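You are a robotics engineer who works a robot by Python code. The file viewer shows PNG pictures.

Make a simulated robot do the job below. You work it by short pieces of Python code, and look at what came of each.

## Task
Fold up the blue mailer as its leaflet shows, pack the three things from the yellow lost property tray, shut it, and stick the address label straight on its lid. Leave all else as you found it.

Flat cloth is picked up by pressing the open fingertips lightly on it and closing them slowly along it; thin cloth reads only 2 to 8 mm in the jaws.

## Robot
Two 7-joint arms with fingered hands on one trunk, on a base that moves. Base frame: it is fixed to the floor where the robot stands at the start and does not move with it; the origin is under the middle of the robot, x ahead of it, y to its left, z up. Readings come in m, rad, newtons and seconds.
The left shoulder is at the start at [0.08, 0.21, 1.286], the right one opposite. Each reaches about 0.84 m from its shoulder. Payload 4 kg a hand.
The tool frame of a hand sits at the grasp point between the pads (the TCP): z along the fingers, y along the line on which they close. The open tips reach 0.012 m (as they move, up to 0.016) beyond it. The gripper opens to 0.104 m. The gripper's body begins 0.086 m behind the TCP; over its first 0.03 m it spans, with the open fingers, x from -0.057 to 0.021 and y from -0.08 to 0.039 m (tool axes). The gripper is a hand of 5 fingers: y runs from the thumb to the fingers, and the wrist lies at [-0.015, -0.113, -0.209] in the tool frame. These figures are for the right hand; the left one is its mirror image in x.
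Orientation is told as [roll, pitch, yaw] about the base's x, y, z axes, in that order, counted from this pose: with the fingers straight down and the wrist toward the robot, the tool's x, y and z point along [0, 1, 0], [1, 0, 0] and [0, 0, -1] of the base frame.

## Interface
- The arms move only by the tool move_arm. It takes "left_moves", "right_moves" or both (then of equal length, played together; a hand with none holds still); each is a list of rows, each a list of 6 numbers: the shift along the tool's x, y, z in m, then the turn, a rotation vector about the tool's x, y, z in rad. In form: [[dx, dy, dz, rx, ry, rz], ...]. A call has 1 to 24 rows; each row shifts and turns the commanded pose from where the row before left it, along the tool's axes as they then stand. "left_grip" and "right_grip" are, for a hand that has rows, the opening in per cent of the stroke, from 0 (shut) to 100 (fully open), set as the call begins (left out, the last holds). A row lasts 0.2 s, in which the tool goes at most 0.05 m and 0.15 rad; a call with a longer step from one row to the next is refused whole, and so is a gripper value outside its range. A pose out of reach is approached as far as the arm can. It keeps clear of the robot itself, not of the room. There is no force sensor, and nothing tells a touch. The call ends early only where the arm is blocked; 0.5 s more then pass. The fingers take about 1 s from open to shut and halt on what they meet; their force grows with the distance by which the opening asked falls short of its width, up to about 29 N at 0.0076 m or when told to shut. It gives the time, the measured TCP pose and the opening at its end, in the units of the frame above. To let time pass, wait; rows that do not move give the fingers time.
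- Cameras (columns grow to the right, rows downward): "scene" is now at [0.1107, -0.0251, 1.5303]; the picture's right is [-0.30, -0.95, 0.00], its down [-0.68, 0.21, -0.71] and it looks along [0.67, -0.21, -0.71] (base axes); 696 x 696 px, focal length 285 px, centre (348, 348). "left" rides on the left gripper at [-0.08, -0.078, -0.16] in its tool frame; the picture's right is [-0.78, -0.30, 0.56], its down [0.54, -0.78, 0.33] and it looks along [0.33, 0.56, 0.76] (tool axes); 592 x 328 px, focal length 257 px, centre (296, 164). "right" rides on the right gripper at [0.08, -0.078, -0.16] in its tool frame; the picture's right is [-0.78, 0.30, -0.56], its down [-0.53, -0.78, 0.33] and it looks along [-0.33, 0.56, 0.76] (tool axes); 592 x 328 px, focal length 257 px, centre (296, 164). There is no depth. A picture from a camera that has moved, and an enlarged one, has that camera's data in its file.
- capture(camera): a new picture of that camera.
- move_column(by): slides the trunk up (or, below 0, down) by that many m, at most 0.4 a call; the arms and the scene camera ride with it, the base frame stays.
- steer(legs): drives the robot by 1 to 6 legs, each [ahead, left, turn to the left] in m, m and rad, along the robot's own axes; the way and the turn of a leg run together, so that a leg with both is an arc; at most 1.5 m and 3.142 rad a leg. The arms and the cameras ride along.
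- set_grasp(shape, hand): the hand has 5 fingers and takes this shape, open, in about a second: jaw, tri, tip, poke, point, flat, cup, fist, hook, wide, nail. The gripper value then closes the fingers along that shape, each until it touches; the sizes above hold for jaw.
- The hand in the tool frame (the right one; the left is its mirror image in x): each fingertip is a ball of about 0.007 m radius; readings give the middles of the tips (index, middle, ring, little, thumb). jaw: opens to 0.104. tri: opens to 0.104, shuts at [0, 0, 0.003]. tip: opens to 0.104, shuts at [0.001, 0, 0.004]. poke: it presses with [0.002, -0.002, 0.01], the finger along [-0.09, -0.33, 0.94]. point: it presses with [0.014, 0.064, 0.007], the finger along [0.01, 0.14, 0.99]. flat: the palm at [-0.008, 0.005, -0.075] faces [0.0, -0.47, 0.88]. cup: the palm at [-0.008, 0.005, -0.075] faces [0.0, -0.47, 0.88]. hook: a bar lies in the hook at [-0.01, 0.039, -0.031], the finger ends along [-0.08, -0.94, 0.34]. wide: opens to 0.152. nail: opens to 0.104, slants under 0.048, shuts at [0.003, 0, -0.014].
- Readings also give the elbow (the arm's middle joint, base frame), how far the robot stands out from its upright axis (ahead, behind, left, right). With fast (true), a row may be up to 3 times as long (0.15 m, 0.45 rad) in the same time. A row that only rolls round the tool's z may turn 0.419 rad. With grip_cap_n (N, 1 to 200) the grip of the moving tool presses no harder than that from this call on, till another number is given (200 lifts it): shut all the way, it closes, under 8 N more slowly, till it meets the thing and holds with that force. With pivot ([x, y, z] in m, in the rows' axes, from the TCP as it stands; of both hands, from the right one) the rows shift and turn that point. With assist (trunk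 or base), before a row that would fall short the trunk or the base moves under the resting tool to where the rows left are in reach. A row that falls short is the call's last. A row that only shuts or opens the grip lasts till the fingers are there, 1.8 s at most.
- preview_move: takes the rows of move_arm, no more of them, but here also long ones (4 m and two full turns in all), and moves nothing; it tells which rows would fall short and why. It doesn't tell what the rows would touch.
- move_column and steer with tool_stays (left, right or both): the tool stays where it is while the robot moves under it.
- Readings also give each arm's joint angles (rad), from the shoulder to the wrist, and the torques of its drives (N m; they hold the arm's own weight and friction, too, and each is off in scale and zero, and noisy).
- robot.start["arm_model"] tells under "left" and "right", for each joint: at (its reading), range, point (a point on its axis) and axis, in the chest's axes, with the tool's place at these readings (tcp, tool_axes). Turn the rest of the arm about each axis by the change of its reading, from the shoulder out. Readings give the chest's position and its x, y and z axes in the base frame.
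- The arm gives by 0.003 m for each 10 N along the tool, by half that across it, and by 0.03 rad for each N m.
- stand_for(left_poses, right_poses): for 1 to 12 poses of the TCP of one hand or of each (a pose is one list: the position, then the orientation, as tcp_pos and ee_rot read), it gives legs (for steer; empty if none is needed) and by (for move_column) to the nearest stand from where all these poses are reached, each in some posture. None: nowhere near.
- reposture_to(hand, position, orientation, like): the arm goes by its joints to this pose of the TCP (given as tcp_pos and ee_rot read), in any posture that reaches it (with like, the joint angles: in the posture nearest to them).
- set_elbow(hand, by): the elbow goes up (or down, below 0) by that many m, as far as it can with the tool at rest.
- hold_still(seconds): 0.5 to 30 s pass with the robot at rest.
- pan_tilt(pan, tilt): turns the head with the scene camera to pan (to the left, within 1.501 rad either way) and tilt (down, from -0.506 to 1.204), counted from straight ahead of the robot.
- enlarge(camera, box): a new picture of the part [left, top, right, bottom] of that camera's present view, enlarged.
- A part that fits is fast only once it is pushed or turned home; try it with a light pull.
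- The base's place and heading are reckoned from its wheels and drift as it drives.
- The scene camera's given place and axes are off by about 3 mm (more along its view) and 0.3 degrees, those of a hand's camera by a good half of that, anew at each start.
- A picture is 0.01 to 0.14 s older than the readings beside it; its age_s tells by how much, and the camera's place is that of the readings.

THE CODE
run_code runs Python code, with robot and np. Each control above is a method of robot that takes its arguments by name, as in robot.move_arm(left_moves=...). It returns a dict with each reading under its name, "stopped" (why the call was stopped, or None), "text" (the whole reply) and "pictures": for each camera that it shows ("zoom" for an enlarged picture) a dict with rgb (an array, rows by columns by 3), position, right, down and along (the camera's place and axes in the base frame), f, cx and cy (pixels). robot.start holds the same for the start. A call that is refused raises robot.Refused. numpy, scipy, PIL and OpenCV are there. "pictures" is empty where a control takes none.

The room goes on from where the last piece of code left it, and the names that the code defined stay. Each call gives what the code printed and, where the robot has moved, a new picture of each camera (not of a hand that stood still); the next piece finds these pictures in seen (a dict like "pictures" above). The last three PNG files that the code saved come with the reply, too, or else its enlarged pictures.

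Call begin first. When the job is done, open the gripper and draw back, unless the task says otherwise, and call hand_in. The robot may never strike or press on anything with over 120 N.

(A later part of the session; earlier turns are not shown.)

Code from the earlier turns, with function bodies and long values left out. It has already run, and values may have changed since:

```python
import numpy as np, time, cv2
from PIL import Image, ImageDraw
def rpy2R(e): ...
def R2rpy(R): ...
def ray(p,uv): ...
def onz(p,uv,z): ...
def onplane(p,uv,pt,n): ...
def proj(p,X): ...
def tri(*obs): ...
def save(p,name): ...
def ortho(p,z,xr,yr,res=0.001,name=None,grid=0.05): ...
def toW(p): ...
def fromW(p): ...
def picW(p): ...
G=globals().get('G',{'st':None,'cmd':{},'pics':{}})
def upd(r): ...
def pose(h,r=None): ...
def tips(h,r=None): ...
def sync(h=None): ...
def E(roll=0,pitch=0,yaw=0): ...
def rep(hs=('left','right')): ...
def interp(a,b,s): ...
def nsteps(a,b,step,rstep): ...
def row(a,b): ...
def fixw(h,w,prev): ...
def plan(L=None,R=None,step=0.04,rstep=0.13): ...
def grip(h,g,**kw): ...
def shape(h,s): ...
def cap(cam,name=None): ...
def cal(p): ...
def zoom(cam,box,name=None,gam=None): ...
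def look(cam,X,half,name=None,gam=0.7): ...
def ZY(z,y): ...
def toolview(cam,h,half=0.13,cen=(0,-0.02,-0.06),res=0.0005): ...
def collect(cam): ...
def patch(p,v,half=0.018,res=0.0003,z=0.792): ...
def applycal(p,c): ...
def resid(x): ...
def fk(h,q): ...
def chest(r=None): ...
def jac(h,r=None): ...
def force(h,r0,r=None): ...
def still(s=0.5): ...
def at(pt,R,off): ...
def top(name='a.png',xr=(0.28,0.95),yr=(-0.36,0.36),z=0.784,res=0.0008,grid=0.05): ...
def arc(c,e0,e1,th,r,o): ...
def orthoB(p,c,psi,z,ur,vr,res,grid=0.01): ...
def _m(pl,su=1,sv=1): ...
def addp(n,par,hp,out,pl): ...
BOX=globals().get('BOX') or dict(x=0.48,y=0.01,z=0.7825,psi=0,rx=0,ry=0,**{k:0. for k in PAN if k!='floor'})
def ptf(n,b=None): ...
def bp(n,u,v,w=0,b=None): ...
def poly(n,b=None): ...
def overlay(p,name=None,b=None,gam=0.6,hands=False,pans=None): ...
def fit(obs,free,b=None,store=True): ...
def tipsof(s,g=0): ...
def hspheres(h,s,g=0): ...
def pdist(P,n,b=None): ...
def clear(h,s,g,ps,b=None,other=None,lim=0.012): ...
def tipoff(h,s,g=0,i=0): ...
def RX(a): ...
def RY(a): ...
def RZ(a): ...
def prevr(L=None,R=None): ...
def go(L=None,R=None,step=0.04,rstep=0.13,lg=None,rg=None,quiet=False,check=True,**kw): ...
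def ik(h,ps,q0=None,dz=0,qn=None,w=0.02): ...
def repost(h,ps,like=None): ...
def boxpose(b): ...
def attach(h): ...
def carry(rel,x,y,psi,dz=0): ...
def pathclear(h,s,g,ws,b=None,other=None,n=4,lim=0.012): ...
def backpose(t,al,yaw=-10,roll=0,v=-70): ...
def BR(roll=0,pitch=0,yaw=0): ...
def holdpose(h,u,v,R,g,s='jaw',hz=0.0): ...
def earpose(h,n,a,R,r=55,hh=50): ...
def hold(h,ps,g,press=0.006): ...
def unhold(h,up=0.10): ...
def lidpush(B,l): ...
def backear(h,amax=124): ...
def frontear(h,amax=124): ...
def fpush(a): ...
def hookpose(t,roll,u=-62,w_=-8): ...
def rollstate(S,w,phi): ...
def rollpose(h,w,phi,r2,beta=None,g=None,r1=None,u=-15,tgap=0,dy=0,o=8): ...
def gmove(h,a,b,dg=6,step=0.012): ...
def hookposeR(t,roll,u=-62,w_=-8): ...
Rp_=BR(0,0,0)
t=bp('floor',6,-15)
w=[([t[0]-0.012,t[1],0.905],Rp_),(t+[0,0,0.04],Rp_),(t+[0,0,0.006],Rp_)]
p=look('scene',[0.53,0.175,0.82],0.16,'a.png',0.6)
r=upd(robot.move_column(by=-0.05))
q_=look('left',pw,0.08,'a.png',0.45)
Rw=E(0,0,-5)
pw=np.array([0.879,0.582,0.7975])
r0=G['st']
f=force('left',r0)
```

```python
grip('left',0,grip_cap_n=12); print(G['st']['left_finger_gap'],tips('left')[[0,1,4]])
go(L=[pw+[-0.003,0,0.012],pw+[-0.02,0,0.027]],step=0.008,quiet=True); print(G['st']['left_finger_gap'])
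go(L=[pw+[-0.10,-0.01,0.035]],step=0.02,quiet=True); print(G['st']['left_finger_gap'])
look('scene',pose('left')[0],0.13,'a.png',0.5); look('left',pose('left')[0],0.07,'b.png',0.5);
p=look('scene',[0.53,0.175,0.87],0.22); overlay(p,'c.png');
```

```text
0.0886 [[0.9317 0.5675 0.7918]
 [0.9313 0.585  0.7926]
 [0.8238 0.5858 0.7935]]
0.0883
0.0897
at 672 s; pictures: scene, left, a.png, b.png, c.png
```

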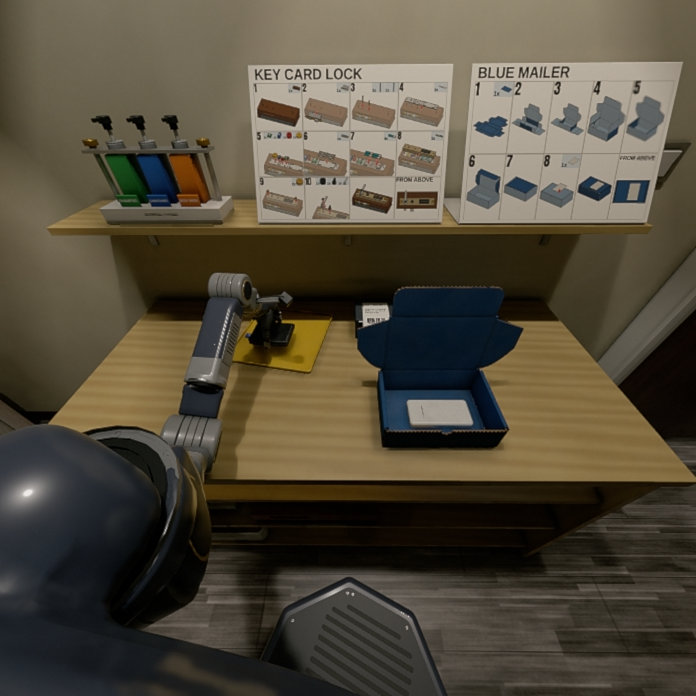

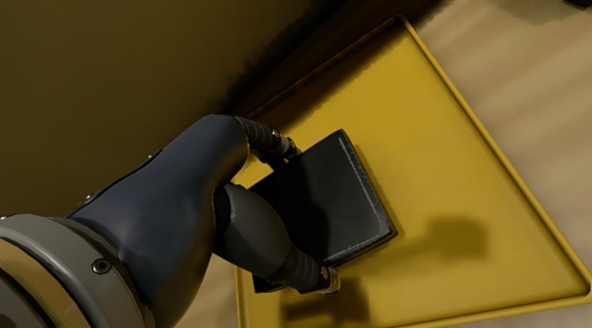

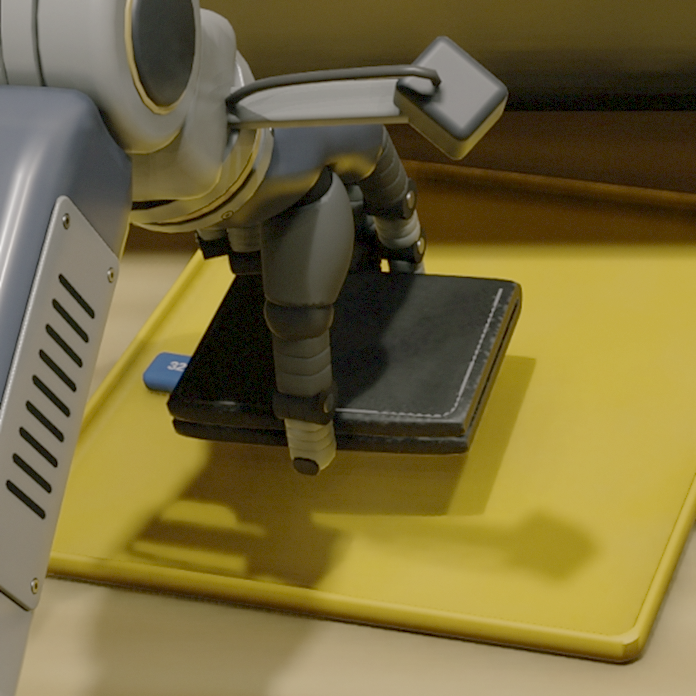

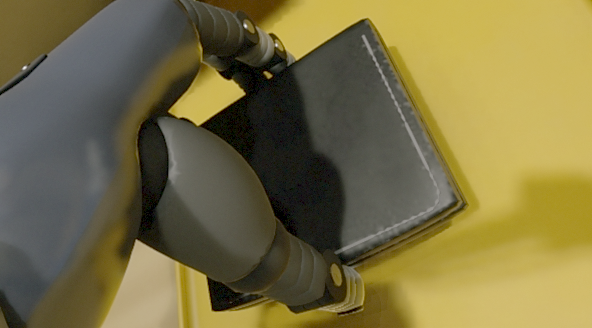

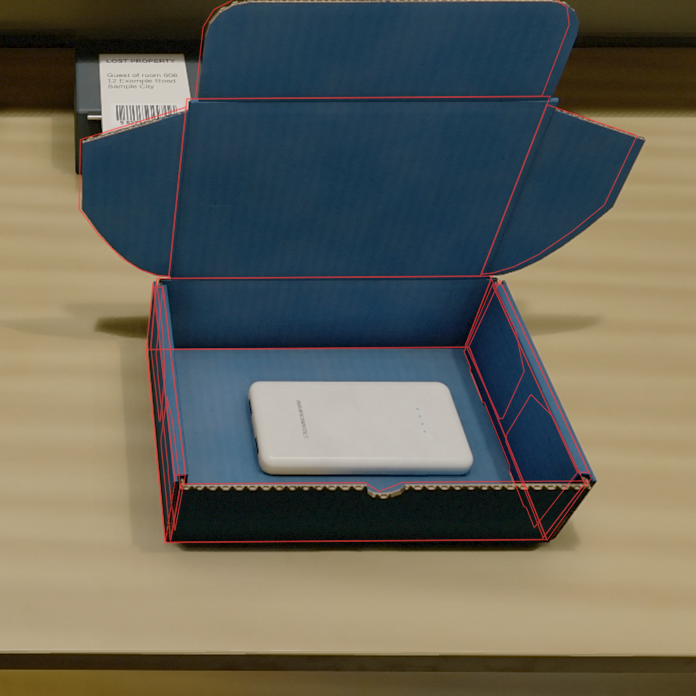

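```python
fit([(p,'F',-149.5,117.3,(183,487)),(p,'F',-149.5,-117.3,(592,486)),(p,'floor',76.5,-113,(467,348)),(p,'B',149,-117.3,(499,277)),(p,'B',149,117.3,(161,278)),(p,'dR',269,-172.5,(644,139)),(p,'dL',269,172.5,(82,139))],['x','y','psi','B','lid'])
Rp_=BR(0,0,0); t=bp('floor',0,-15); t[2]=0.8135
w=[([0.62,0.52,0.90],E(0,0,-5)),([0.505,0.43,0.91],Rp_),([t[0]-0.012,t[1],0.905],Rp_),(t+[-0.002,0,0.04],Rp_),(t+[0,0,0.007],Rp_)]
pathclear('left','tri',88,[G['cmd']['left']]+[(np.array(a),b) for a,b in w],lim=0.008)
print(clear('left','tri',98,(t,Rp_)))
go(L=w[:3],step=0.03,quiet=True); go(L=w[3:],step=0.015,quiet=True); r0=G['st']
for dz in (0.004,0.002,0.0,-0.002,-0.004):
    go(L=[t+[0,0,dz]],quiet=True); f=force('left',r0); print(dz,pose('left')[0],f.round(1))
    if f[2]<-1.8: break
grip('left',98); go(L=[t+[0,0,0.03],t+[-0.008,0,0.10]],quiet=True,step=0.02)
go(L=[[0.50,0.42,0.92],([0.70,0.64,0.90],E(0,-10,-11))],quiet=True)
p=look('scene',[0.53,0.175,0.82],0.16,'a.png',0.6)
```

```text
{'x': 0.5202, 'y': 0.1686, 'psi': -1.5, 'B': 84.2, 'lid': 2.4} res mm [1.  0.2 2.6 1.2 0.2 0.4 2.3]
{'F': 'thtip 11', 'B': 'f1 8', 'lid': 'f1 11'}
0.004 [0.5177 0.1513 0.8174] [-0.2  0.2  0.6]
0.002 [0.5191 0.1525 0.8141] [-0.1  0.2  0.3]
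0.0 [0.5201 0.1524 0.8113] [ 0.2 -0.  -0.3]
-0.002 [0.5194 0.1519 0.8107] [ 0.3 -0.2 -3.3]
at 688 s; pictures: scene, left, a.png
```

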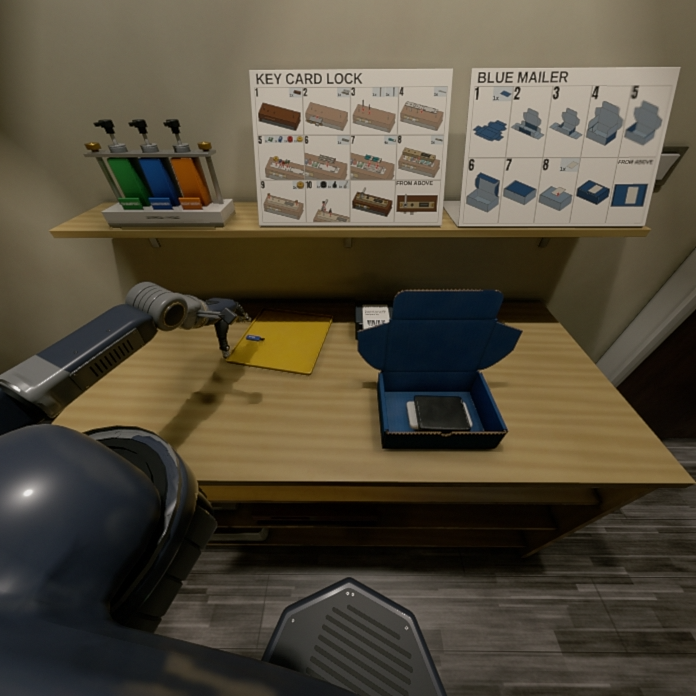

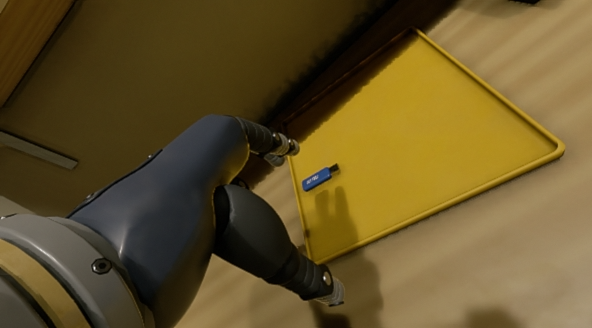

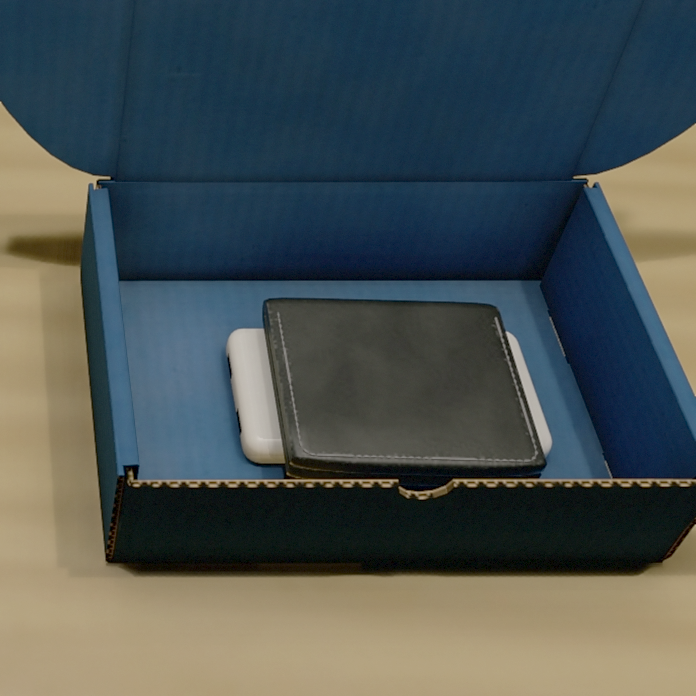

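```python
shape('left','nail'); grip('left',30); print(G['st']['left_fingertips'],G['st']['left_finger_gap'])
go(L=[([0.79,0.665,0.825],E(0,0,-11))])
q_=look('left',[0.806,0.643,0.79],0.04,'a.png',0.6); qs=look('scene',[0.806,0.643,0.79],0.06,'c.png',0.6)
Image.fromarray(ortho(q_,0.7915,(0.76,0.85),(0.59,0.70),0.0002,None,0.01)).save('b.png')
```

```text
[[-0.0024, 0.0226, -0.0133], [0.0094, -0.0044, -0.0474], [0.025, -0.0065, -0.0559], [0.0358, -0.0079, -0.0618], [-0.0021, -0.0234, -0.0146]] 0.0302
left p [0.7892 0.6617 0.8216] rpy [ -0.   -0.2 -10.9] err mm [-0.8 -3.3 -3.4] deg 0.3 gap 0.0304 nail q [ 1.28  1.37 -1.52  1.    1.4  -0.85 -0.03]
at 693 s; pictures: scene, left, a.png, c.png, b.png
```

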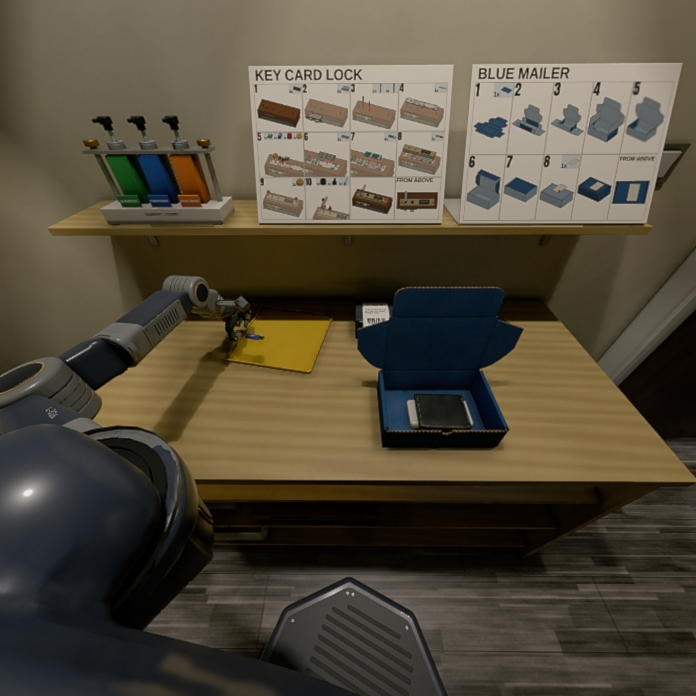

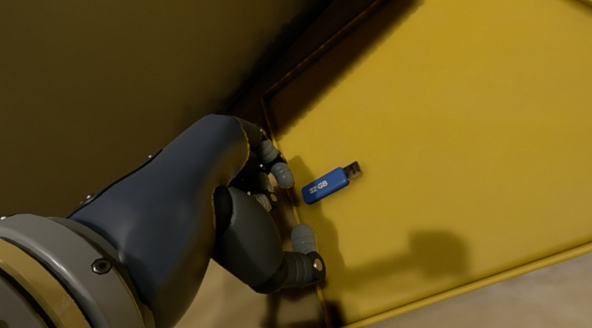

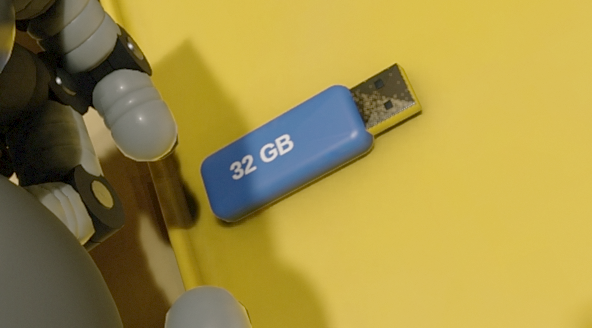

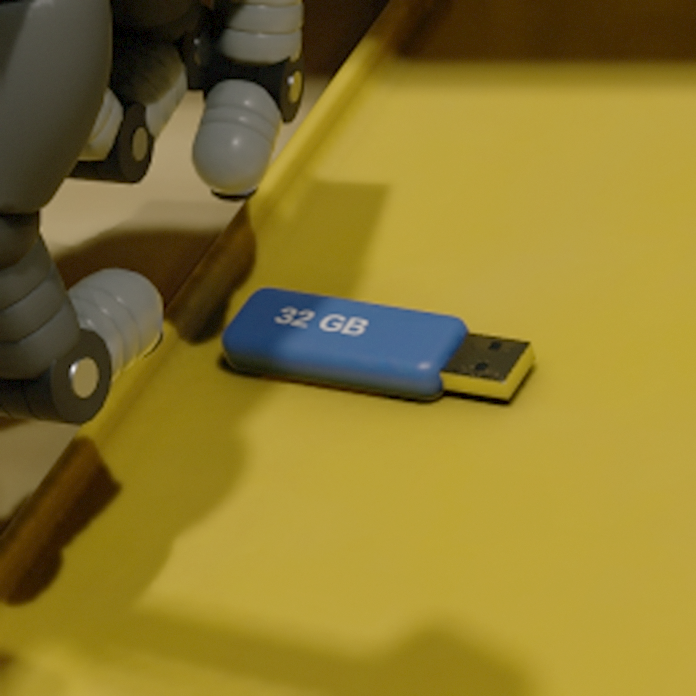

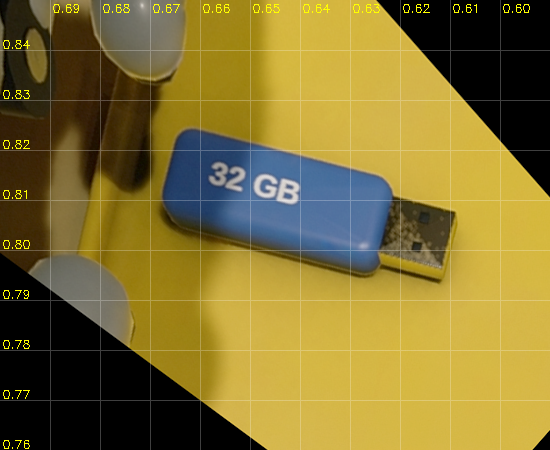

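```python
Ru=E(0,0,-13); om=np.array([-0.0025,0,-0.014]); pu=np.array([0.8105,0.642,0.7915])
go(L=[at(pu+[0,0,0.025],Ru,om),at(pu+[0,0,0.008],Ru,om)],quiet=True,step=0.015); r0=G['st']; print(tips('left')[[0,4]])
for dz in (0.004,0.002,0.0,-0.002,-0.004):
    go(L=[at(pu+[0,0,dz],Ru,om)],quiet=True); f=force('left',r0); print(dz,tips('left')[[0,4]].ravel(),f.round(1))
    if f[2]<-1.2: break
grip('left',0,grip_cap_n=5); still(0.5); print(G['st']['left_finger_gap'],tips('left')[[0,4]])
c=G['cmd']['left']; go(L=[c[0]+[0,0,0.032]],step=0.008,quiet=True); print(G['st']['left_finger_gap'])
look('left',pose('left')[0]+[0,0,0.01],0.04,'a.png',0.6); look('scene',pose('left')[0],0.06,'c.png',0.6);
```

```text
[[0.8335 0.6343 0.7964]
 [0.7888 0.6451 0.7977]]
0.004 [0.833  0.6346 0.7917 0.7882 0.6454 0.793 ] [-0.7 -0.   0.9]
0.002 [0.8335 0.6362 0.7927 0.7882 0.6468 0.7936] [-0.4 -0.2 -2. ]
0.0137 [[0.8231 0.6381 0.7931]
 [0.794  0.6441 0.7942]]
0.0122
at 698 s; pictures: scene, left, a.png, c.png
```

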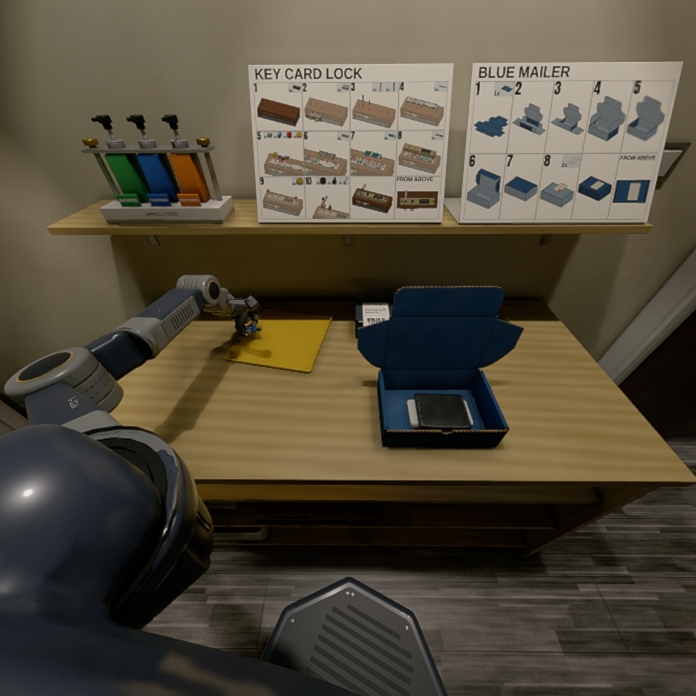

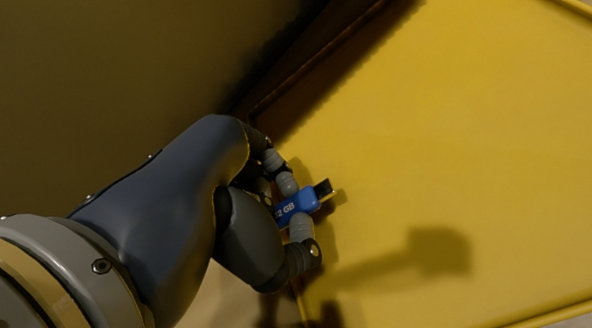

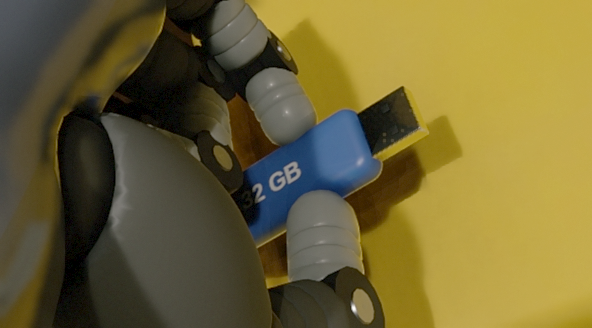

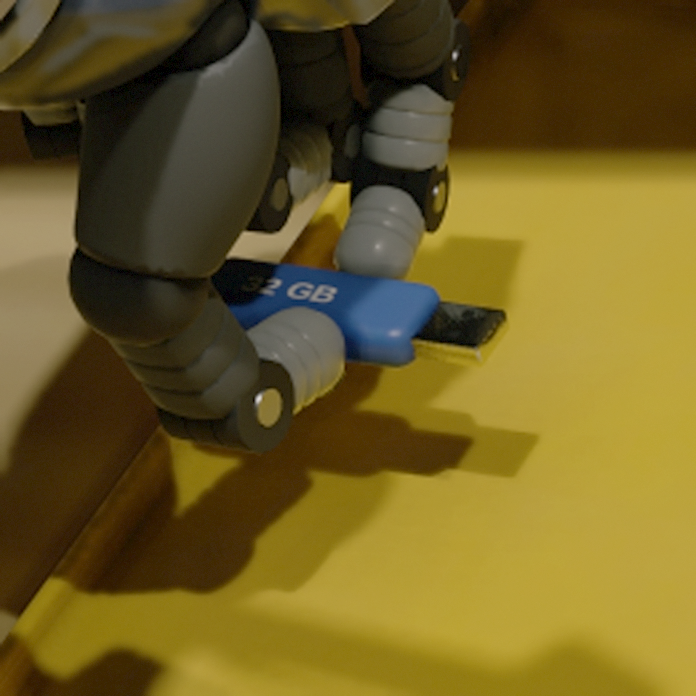

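```python
Rp_=BR(0,0,0); t=bp('floor',2,-12); t[2]=0.827
w=[([0.68,0.58,0.84],E(0,0,-10)),([0.58,0.50,0.88],E(0,0,-5)),([0.505,0.42,0.885],Rp_),([t[0]-0.005,t[1],0.88],Rp_)]
pathclear('left','nail',15,[G['cmd']['left']]+[(np.array(a),b) for a,b in w])
go(L=w,step=0.025,quiet=True); print(G['st']['left_finger_gap'])
go(L=[at(t+[0,0,0.01],Rp_,om)],step=0.012,quiet=True); r0=G['st']
for dz in (0.006,0.004,0.002,0.0,-0.002,-0.004,-0.006):
    go(L=[at(t+[0,0,dz],Rp_,om)],quiet=True); f=force('left',r0); print(dz,tips('left')[[0,4],2],f.round(1))
    if f[2]<-1.2: break
grip('left',30); c=G['cmd']['left']; go(L=[c[0]+[0,0,0.02],c[0]+[-0.008,0,0.09]],quiet=True,step=0.015)
go(L=[[0.48,0.42,0.92]],quiet=True,grip_cap_n=200)
p=look('scene',[0.53,0.175,0.82],0.16,'a.png',0.6); look('scene',[0.80,0.55,0.79],0.2,'b.png',0.6);
```

```text
0.0121
0.006 [0.8263 0.8283] [-0.5  1.   1.8]
0.004 [0.8272 0.8292] [0.1 0.3 0.5]
0.002 [0.8239 0.8259] [-0.1  0.4  0.8]
0.0 [0.8232 0.8251] [-0.5  0.4 -0.9]
-0.002 [0.824  0.8247] [-0.5 -0.1 -4.4]
at 715 s; pictures: scene, left, a.png, b.png
```

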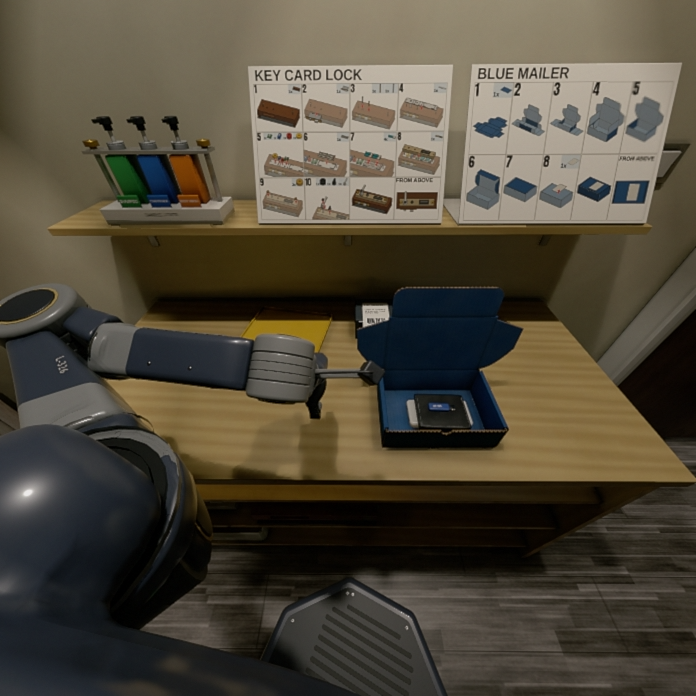

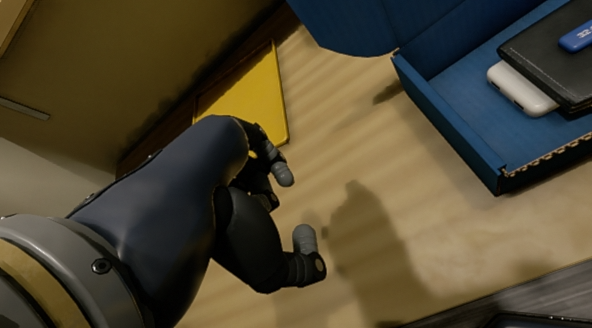

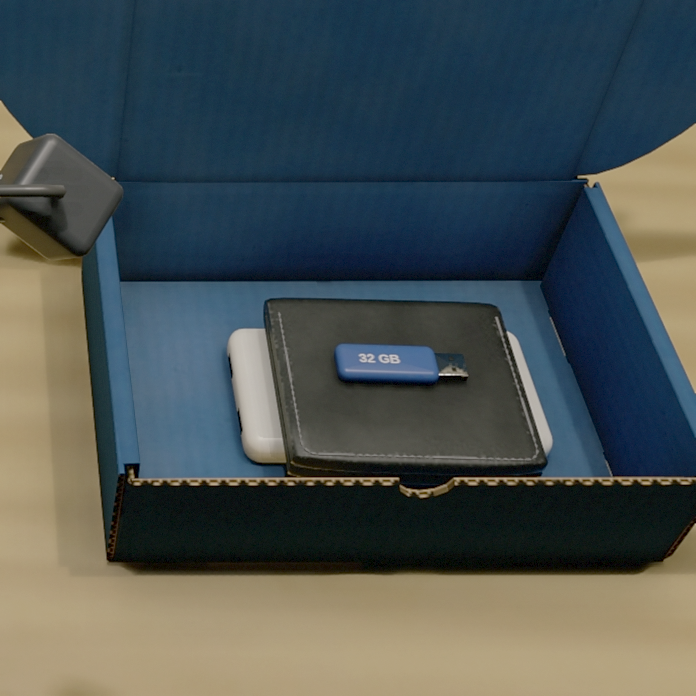

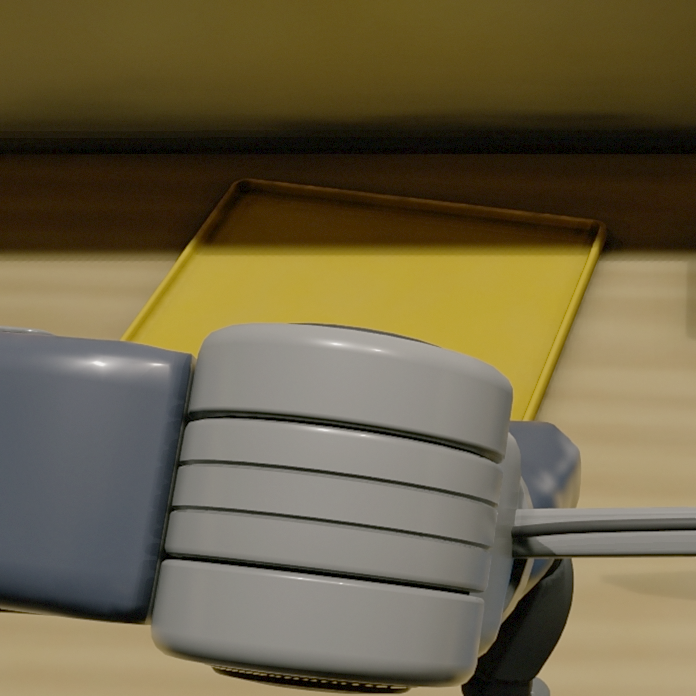

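```python
go(L=[([0.42,0.50,0.95],E(0,-20,-20))],quiet=True)
r=upd(robot.move_column(by=0.17)); sync()
r=upd(robot.steer(legs=[[0,0,0.43],[-0.01,-0.21,0]])); print(r['robot x, y, heading'],r['stopped'],chest()); sync(); rep()
upd(robot.pan_tilt(pan=0.0,tilt=0.8))
repost('left',(np.array([0.46,0.45,1.08]),E(0,-25,-25)))
repost('right',(np.array([0.46,-0.12,1.08]),E(0,-25,25)))
p=look('scene',[0.53,0.17,0.90],0.22); overlay(p,'a.png');
```

```text
Traceback (most recent call last):
  File "code112", line 2, in <module>
    go(L=[([0.42,0.50,0.95],E(0,-20,-20))],quiet=True)
    ~~^^^^^^^^^^^^^^^^^^^^^^^^^^^^^^^^^^^^^^^^^^^^^^^^
RuntimeError: PREVIEW: left hand would fall short: row 1 (row 1: the arm would meet the robot's body; short by 0.079 m and 0.367 rad; the last pose is in reach with the trunk moved by 0.15 m; with assist the robot looks for a place from which the rows are in reach)
at 715 s; pictures: scene
```

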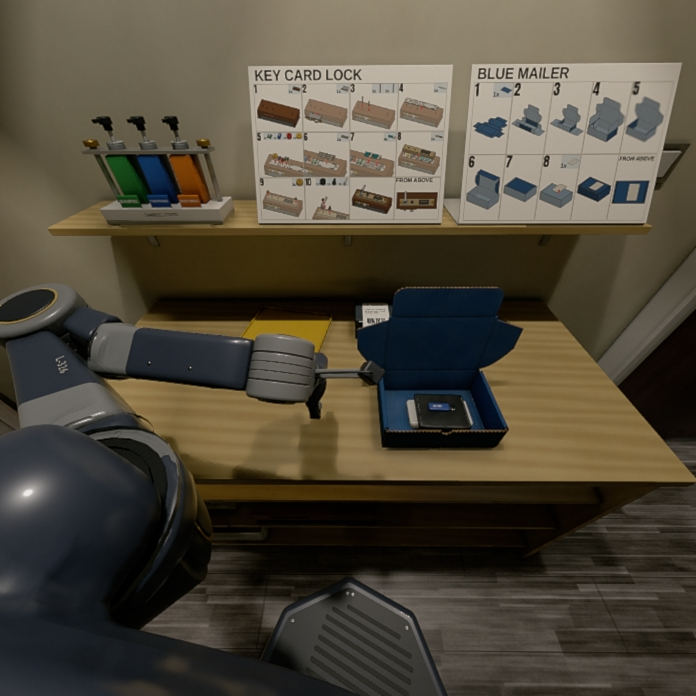

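```python
sync(); rep()
print(BOX)
import inspect
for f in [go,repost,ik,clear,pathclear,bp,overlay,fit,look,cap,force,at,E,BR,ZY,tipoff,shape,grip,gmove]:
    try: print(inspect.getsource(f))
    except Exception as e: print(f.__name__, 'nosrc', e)
```

```text
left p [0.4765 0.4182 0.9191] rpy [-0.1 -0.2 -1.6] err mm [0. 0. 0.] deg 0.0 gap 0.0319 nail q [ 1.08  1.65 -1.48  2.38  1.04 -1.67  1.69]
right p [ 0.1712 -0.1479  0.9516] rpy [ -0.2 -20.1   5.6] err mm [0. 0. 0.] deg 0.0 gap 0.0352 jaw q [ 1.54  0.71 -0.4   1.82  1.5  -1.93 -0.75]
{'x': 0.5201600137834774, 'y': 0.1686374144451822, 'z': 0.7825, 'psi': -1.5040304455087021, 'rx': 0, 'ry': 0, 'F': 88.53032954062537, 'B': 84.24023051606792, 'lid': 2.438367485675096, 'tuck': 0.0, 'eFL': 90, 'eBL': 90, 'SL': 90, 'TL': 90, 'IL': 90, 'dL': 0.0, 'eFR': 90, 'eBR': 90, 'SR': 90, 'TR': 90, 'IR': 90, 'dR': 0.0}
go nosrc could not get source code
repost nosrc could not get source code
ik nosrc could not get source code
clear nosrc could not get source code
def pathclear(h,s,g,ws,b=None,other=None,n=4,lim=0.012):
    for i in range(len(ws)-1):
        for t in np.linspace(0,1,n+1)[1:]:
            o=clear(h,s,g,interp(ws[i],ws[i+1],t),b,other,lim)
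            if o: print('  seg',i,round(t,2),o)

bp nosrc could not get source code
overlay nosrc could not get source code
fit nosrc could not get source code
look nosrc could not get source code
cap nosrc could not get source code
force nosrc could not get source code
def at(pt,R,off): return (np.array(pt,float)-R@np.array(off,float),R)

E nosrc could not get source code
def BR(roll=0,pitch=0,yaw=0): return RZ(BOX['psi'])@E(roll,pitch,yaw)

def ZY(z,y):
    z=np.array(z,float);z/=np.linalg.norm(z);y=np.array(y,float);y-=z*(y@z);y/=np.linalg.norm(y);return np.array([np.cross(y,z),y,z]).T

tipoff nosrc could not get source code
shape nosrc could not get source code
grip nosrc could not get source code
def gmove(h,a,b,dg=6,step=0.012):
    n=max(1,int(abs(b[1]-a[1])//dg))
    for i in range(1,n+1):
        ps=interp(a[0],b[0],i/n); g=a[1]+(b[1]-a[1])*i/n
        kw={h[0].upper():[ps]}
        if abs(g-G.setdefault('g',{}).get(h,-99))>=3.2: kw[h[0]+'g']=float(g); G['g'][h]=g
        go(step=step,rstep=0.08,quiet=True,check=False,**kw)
at 715 s; pictures: none, as the robot has not moved
```

```python
s=open('lib.py').read(); i=s.find('from scipy.optimize import brentq')
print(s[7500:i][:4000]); p=cap('scene'); overlay(p,'a.png')
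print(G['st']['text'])
```

```text
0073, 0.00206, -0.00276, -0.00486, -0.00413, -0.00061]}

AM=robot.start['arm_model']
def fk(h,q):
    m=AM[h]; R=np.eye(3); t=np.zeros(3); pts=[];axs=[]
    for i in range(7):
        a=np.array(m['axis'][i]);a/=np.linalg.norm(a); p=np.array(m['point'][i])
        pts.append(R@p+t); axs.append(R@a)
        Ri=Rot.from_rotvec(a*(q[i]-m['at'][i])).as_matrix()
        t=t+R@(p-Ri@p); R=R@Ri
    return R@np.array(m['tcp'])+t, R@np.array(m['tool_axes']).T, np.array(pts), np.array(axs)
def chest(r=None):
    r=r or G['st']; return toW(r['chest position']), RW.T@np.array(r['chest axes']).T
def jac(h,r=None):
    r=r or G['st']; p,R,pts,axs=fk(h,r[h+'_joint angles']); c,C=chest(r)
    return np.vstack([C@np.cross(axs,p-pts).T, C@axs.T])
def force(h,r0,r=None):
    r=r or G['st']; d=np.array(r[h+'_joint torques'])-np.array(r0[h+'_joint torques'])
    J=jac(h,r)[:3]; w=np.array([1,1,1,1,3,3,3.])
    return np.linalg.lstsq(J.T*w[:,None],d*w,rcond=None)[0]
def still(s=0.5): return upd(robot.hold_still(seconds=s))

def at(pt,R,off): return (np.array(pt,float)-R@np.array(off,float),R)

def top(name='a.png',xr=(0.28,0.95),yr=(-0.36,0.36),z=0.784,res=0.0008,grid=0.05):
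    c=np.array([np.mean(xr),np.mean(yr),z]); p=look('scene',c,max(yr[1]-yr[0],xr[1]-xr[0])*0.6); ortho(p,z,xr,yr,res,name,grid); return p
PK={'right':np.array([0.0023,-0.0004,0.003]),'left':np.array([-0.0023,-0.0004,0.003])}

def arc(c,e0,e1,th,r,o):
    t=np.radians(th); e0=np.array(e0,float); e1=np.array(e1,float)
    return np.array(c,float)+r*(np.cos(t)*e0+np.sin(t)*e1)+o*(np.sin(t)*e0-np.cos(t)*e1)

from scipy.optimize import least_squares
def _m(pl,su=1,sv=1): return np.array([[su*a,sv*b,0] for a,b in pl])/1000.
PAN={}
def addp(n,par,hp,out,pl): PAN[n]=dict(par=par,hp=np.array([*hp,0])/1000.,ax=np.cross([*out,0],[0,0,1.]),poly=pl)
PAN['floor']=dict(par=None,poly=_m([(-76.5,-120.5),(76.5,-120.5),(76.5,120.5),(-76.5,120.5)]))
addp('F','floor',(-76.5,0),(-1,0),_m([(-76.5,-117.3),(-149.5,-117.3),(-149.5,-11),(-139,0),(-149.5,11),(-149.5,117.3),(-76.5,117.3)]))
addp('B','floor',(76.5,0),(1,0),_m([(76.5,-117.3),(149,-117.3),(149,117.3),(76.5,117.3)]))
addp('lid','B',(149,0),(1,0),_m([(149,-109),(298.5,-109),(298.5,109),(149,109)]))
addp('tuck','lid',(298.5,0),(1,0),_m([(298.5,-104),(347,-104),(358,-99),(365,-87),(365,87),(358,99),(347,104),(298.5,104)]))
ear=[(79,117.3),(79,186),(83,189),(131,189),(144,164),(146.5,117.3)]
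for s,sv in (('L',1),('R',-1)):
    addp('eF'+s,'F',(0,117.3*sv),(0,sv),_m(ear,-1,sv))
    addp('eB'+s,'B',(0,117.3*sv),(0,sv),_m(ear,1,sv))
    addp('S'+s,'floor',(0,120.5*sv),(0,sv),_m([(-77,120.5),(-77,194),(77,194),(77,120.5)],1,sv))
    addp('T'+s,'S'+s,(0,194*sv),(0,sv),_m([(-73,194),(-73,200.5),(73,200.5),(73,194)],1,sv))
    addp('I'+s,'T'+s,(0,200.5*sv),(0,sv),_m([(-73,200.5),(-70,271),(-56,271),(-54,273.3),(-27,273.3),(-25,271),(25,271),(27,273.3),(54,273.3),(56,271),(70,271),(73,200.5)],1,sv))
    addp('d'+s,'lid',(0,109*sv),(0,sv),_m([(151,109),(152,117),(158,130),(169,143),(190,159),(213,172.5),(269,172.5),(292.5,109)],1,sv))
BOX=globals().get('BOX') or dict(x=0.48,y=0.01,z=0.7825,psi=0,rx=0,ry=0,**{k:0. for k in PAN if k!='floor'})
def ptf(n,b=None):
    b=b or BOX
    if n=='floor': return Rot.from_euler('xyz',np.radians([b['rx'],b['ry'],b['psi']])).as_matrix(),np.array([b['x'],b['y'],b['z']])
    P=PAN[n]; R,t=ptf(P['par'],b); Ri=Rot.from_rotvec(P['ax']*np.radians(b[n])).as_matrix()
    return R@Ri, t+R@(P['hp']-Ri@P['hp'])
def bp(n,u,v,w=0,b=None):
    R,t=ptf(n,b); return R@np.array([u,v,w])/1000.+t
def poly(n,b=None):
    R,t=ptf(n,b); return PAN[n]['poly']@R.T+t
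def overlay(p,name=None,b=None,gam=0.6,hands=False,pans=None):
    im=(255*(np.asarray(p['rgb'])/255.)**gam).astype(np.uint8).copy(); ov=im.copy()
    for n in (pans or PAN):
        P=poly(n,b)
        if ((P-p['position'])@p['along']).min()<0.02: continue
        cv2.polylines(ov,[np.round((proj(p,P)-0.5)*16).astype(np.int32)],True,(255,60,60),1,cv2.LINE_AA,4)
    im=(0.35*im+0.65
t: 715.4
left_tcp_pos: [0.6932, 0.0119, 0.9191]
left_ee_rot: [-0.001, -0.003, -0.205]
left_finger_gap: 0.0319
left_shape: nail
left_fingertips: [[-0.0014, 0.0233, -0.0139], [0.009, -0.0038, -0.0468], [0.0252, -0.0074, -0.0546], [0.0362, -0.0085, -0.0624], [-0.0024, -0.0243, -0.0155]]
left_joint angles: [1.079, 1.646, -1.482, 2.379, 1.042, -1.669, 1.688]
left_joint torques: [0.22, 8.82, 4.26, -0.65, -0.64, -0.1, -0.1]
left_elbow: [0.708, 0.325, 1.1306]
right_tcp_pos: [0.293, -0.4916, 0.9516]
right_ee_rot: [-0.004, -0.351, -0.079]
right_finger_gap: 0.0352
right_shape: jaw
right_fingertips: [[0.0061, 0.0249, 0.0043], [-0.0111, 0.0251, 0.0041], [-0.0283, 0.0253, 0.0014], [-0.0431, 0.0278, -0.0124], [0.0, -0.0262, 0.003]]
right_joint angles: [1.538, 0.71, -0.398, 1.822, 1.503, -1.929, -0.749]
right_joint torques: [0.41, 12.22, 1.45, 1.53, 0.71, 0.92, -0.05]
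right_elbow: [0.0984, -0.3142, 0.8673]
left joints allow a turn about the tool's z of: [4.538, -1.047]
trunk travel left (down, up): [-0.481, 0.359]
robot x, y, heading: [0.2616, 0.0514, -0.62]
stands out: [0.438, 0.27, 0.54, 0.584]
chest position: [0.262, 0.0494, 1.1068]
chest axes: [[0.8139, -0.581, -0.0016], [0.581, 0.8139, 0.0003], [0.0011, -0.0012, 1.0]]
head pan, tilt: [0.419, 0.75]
at 715 s; pictures: a.png
```

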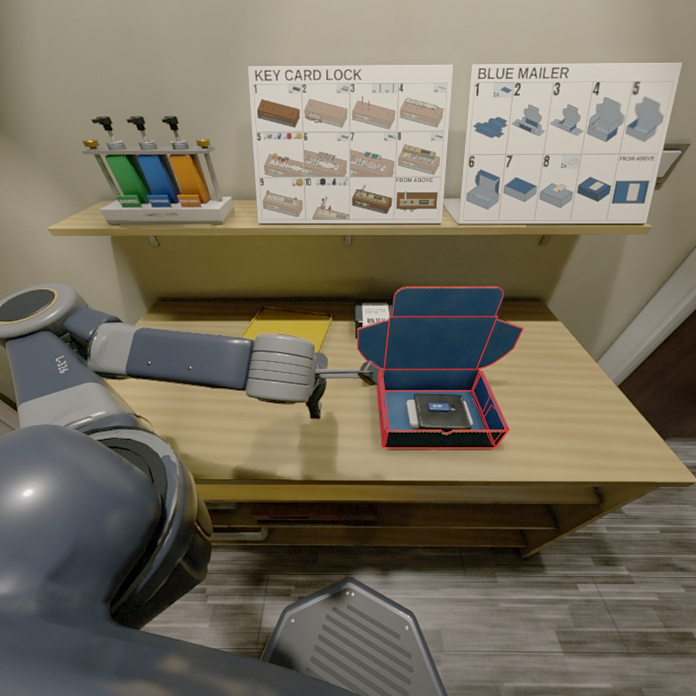

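```python
p=zoom('scene',[462,145,562,225],'a.png'); p=zoom('scene',[560,145,660,225],'b.png'); p=zoom('scene',[340,280,420,350],'c.png',0.7)
```

```text
at 715 s; pictures: a.png, b.png, c.png
```

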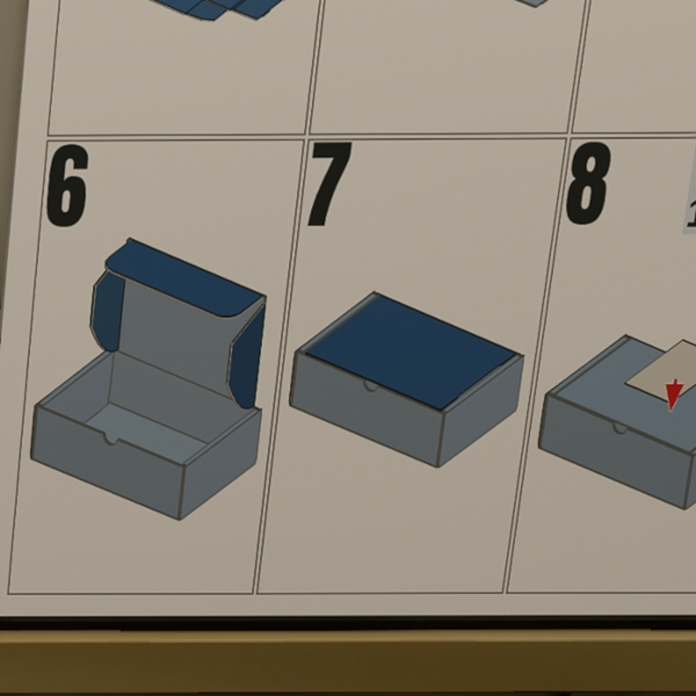

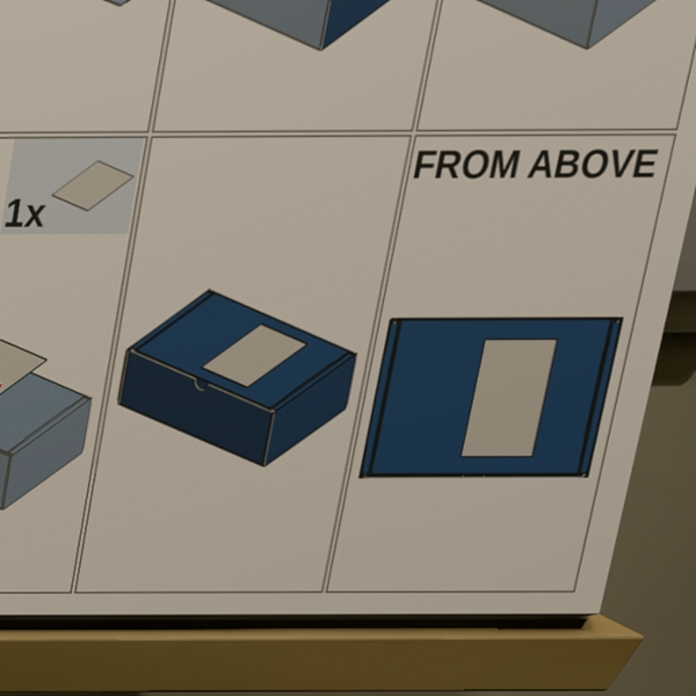

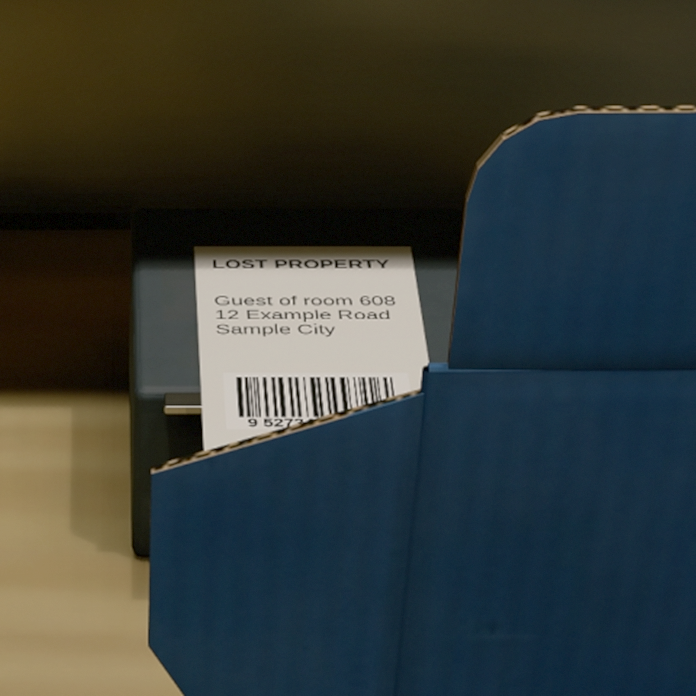

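```python
upd(robot.move_column(by=0.25)); sync()
r=upd(robot.steer(legs=[[0,0,0.43],[-0.01,-0.21,0]])); print(r['stopped']); sync(); rep()
print(chest(), G['st']['robot x, y, heading'])
upd(robot.pan_tilt(pan=0,tilt=0.85))
p=cap('scene'); overlay(p,'a.png')
```

```text
None
left p [0.41   0.3905 1.169 ] rpy [ 0.2 -0.2 23.3] err mm [0. 0. 0.] deg 0.0 gap 0.0319 nail q [ 1.07  1.64 -1.47  2.38  1.05 -1.68  1.68]
right p [ 0.3669 -0.2532  1.2019] rpy [ -0.1 -20.1  30.4] err mm [0. 0. 0.] deg 0.0 gap 0.0352 jaw q [ 1.54  0.72 -0.39  1.82  1.51 -1.93 -0.74]
(array([0.0344, 0.1741, 1.3553]), array([[ 0.9999,  0.012 ,  0.0015],
       [-0.012 ,  0.9999, -0.0014],
       [-0.0015,  0.0013,  1.    ]])) [0.2142, -0.1449, -0.188]
at 724 s; pictures: scene, right, left, a.png
```

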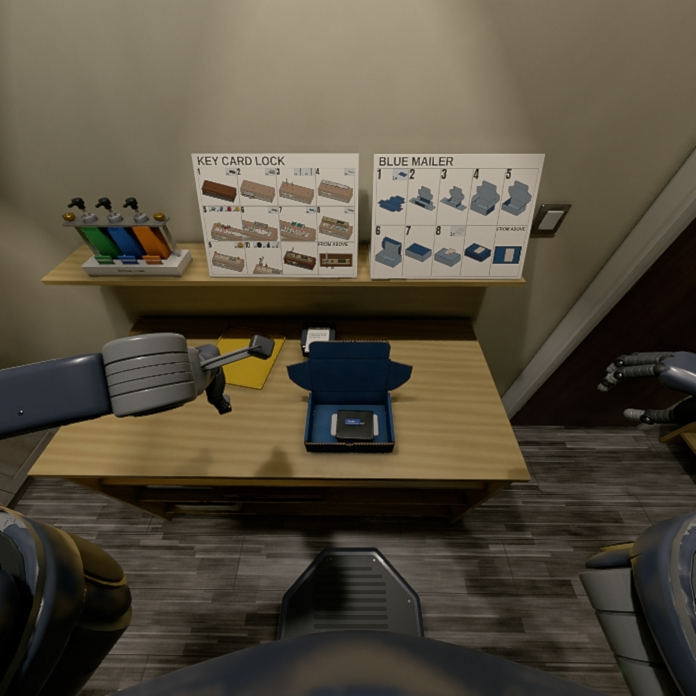

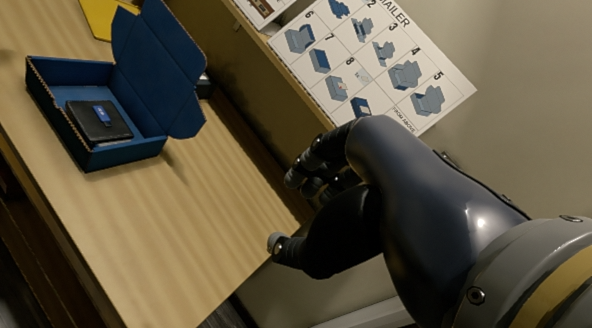

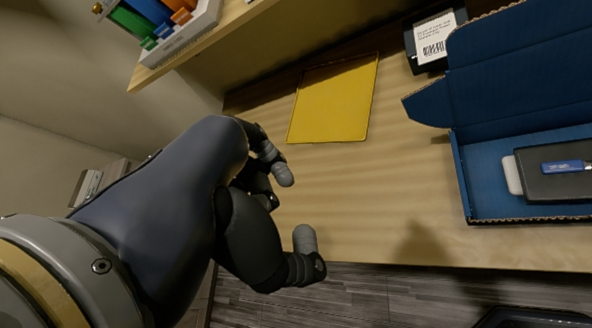

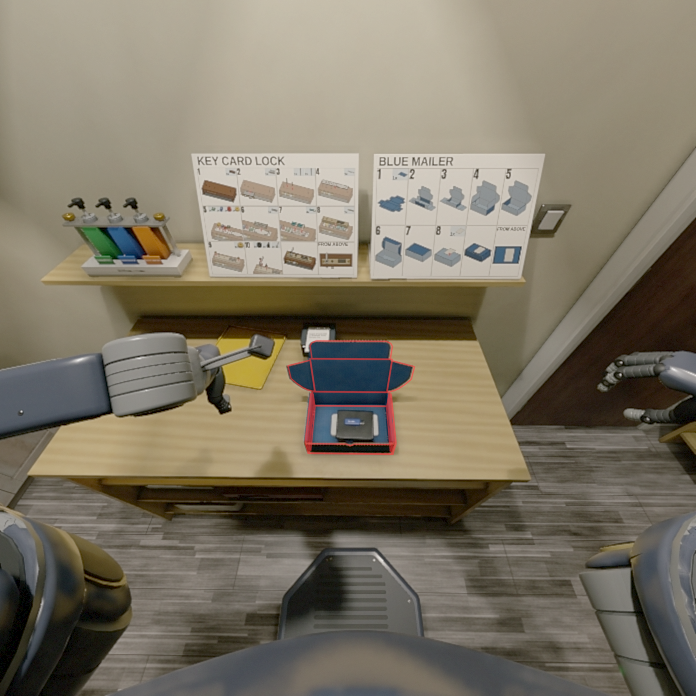

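```python
for h,ps in (('left',(np.array([0.40,0.38,1.14]),E(0,-35,-20))),('right',(np.array([0.40,-0.04,1.14]),E(0,-35,20)))):
    q,e,el,wr=ik(h,ps); print(h,q.round(2),e,el,wr)
    try: repost(h,ps)
    except robot.Refused as ex: print('REF',ex)
C=bp('floor',40,0,120)
ps_=look('scene',C,0.22); overlay(ps_,'a.png')
pl_=look('left',C,0.2); overlay(pl_,'b.png')
pr_=look('right',C,0.2); overlay(pr_,'c.png')
```

```text
left [ 0.35 -0.41  0.31  2.46  1.07 -1.19 -0.84] 3.8406767148957e-05 [-0.013   0.3347  1.0872] [0.2051 0.4669 1.2463]
REF it found no way there; nothing moved
right [ 0.36 -0.35  0.32  2.43  1.09 -1.25 -0.85] 3.4744049804424966e-05 [-0.0006  0.0152  1.0794] [ 0.2051 -0.1269  1.2464]
REF it found no way there; nothing moved
at 724 s; pictures: scene, a.png, b.png, c.png
```

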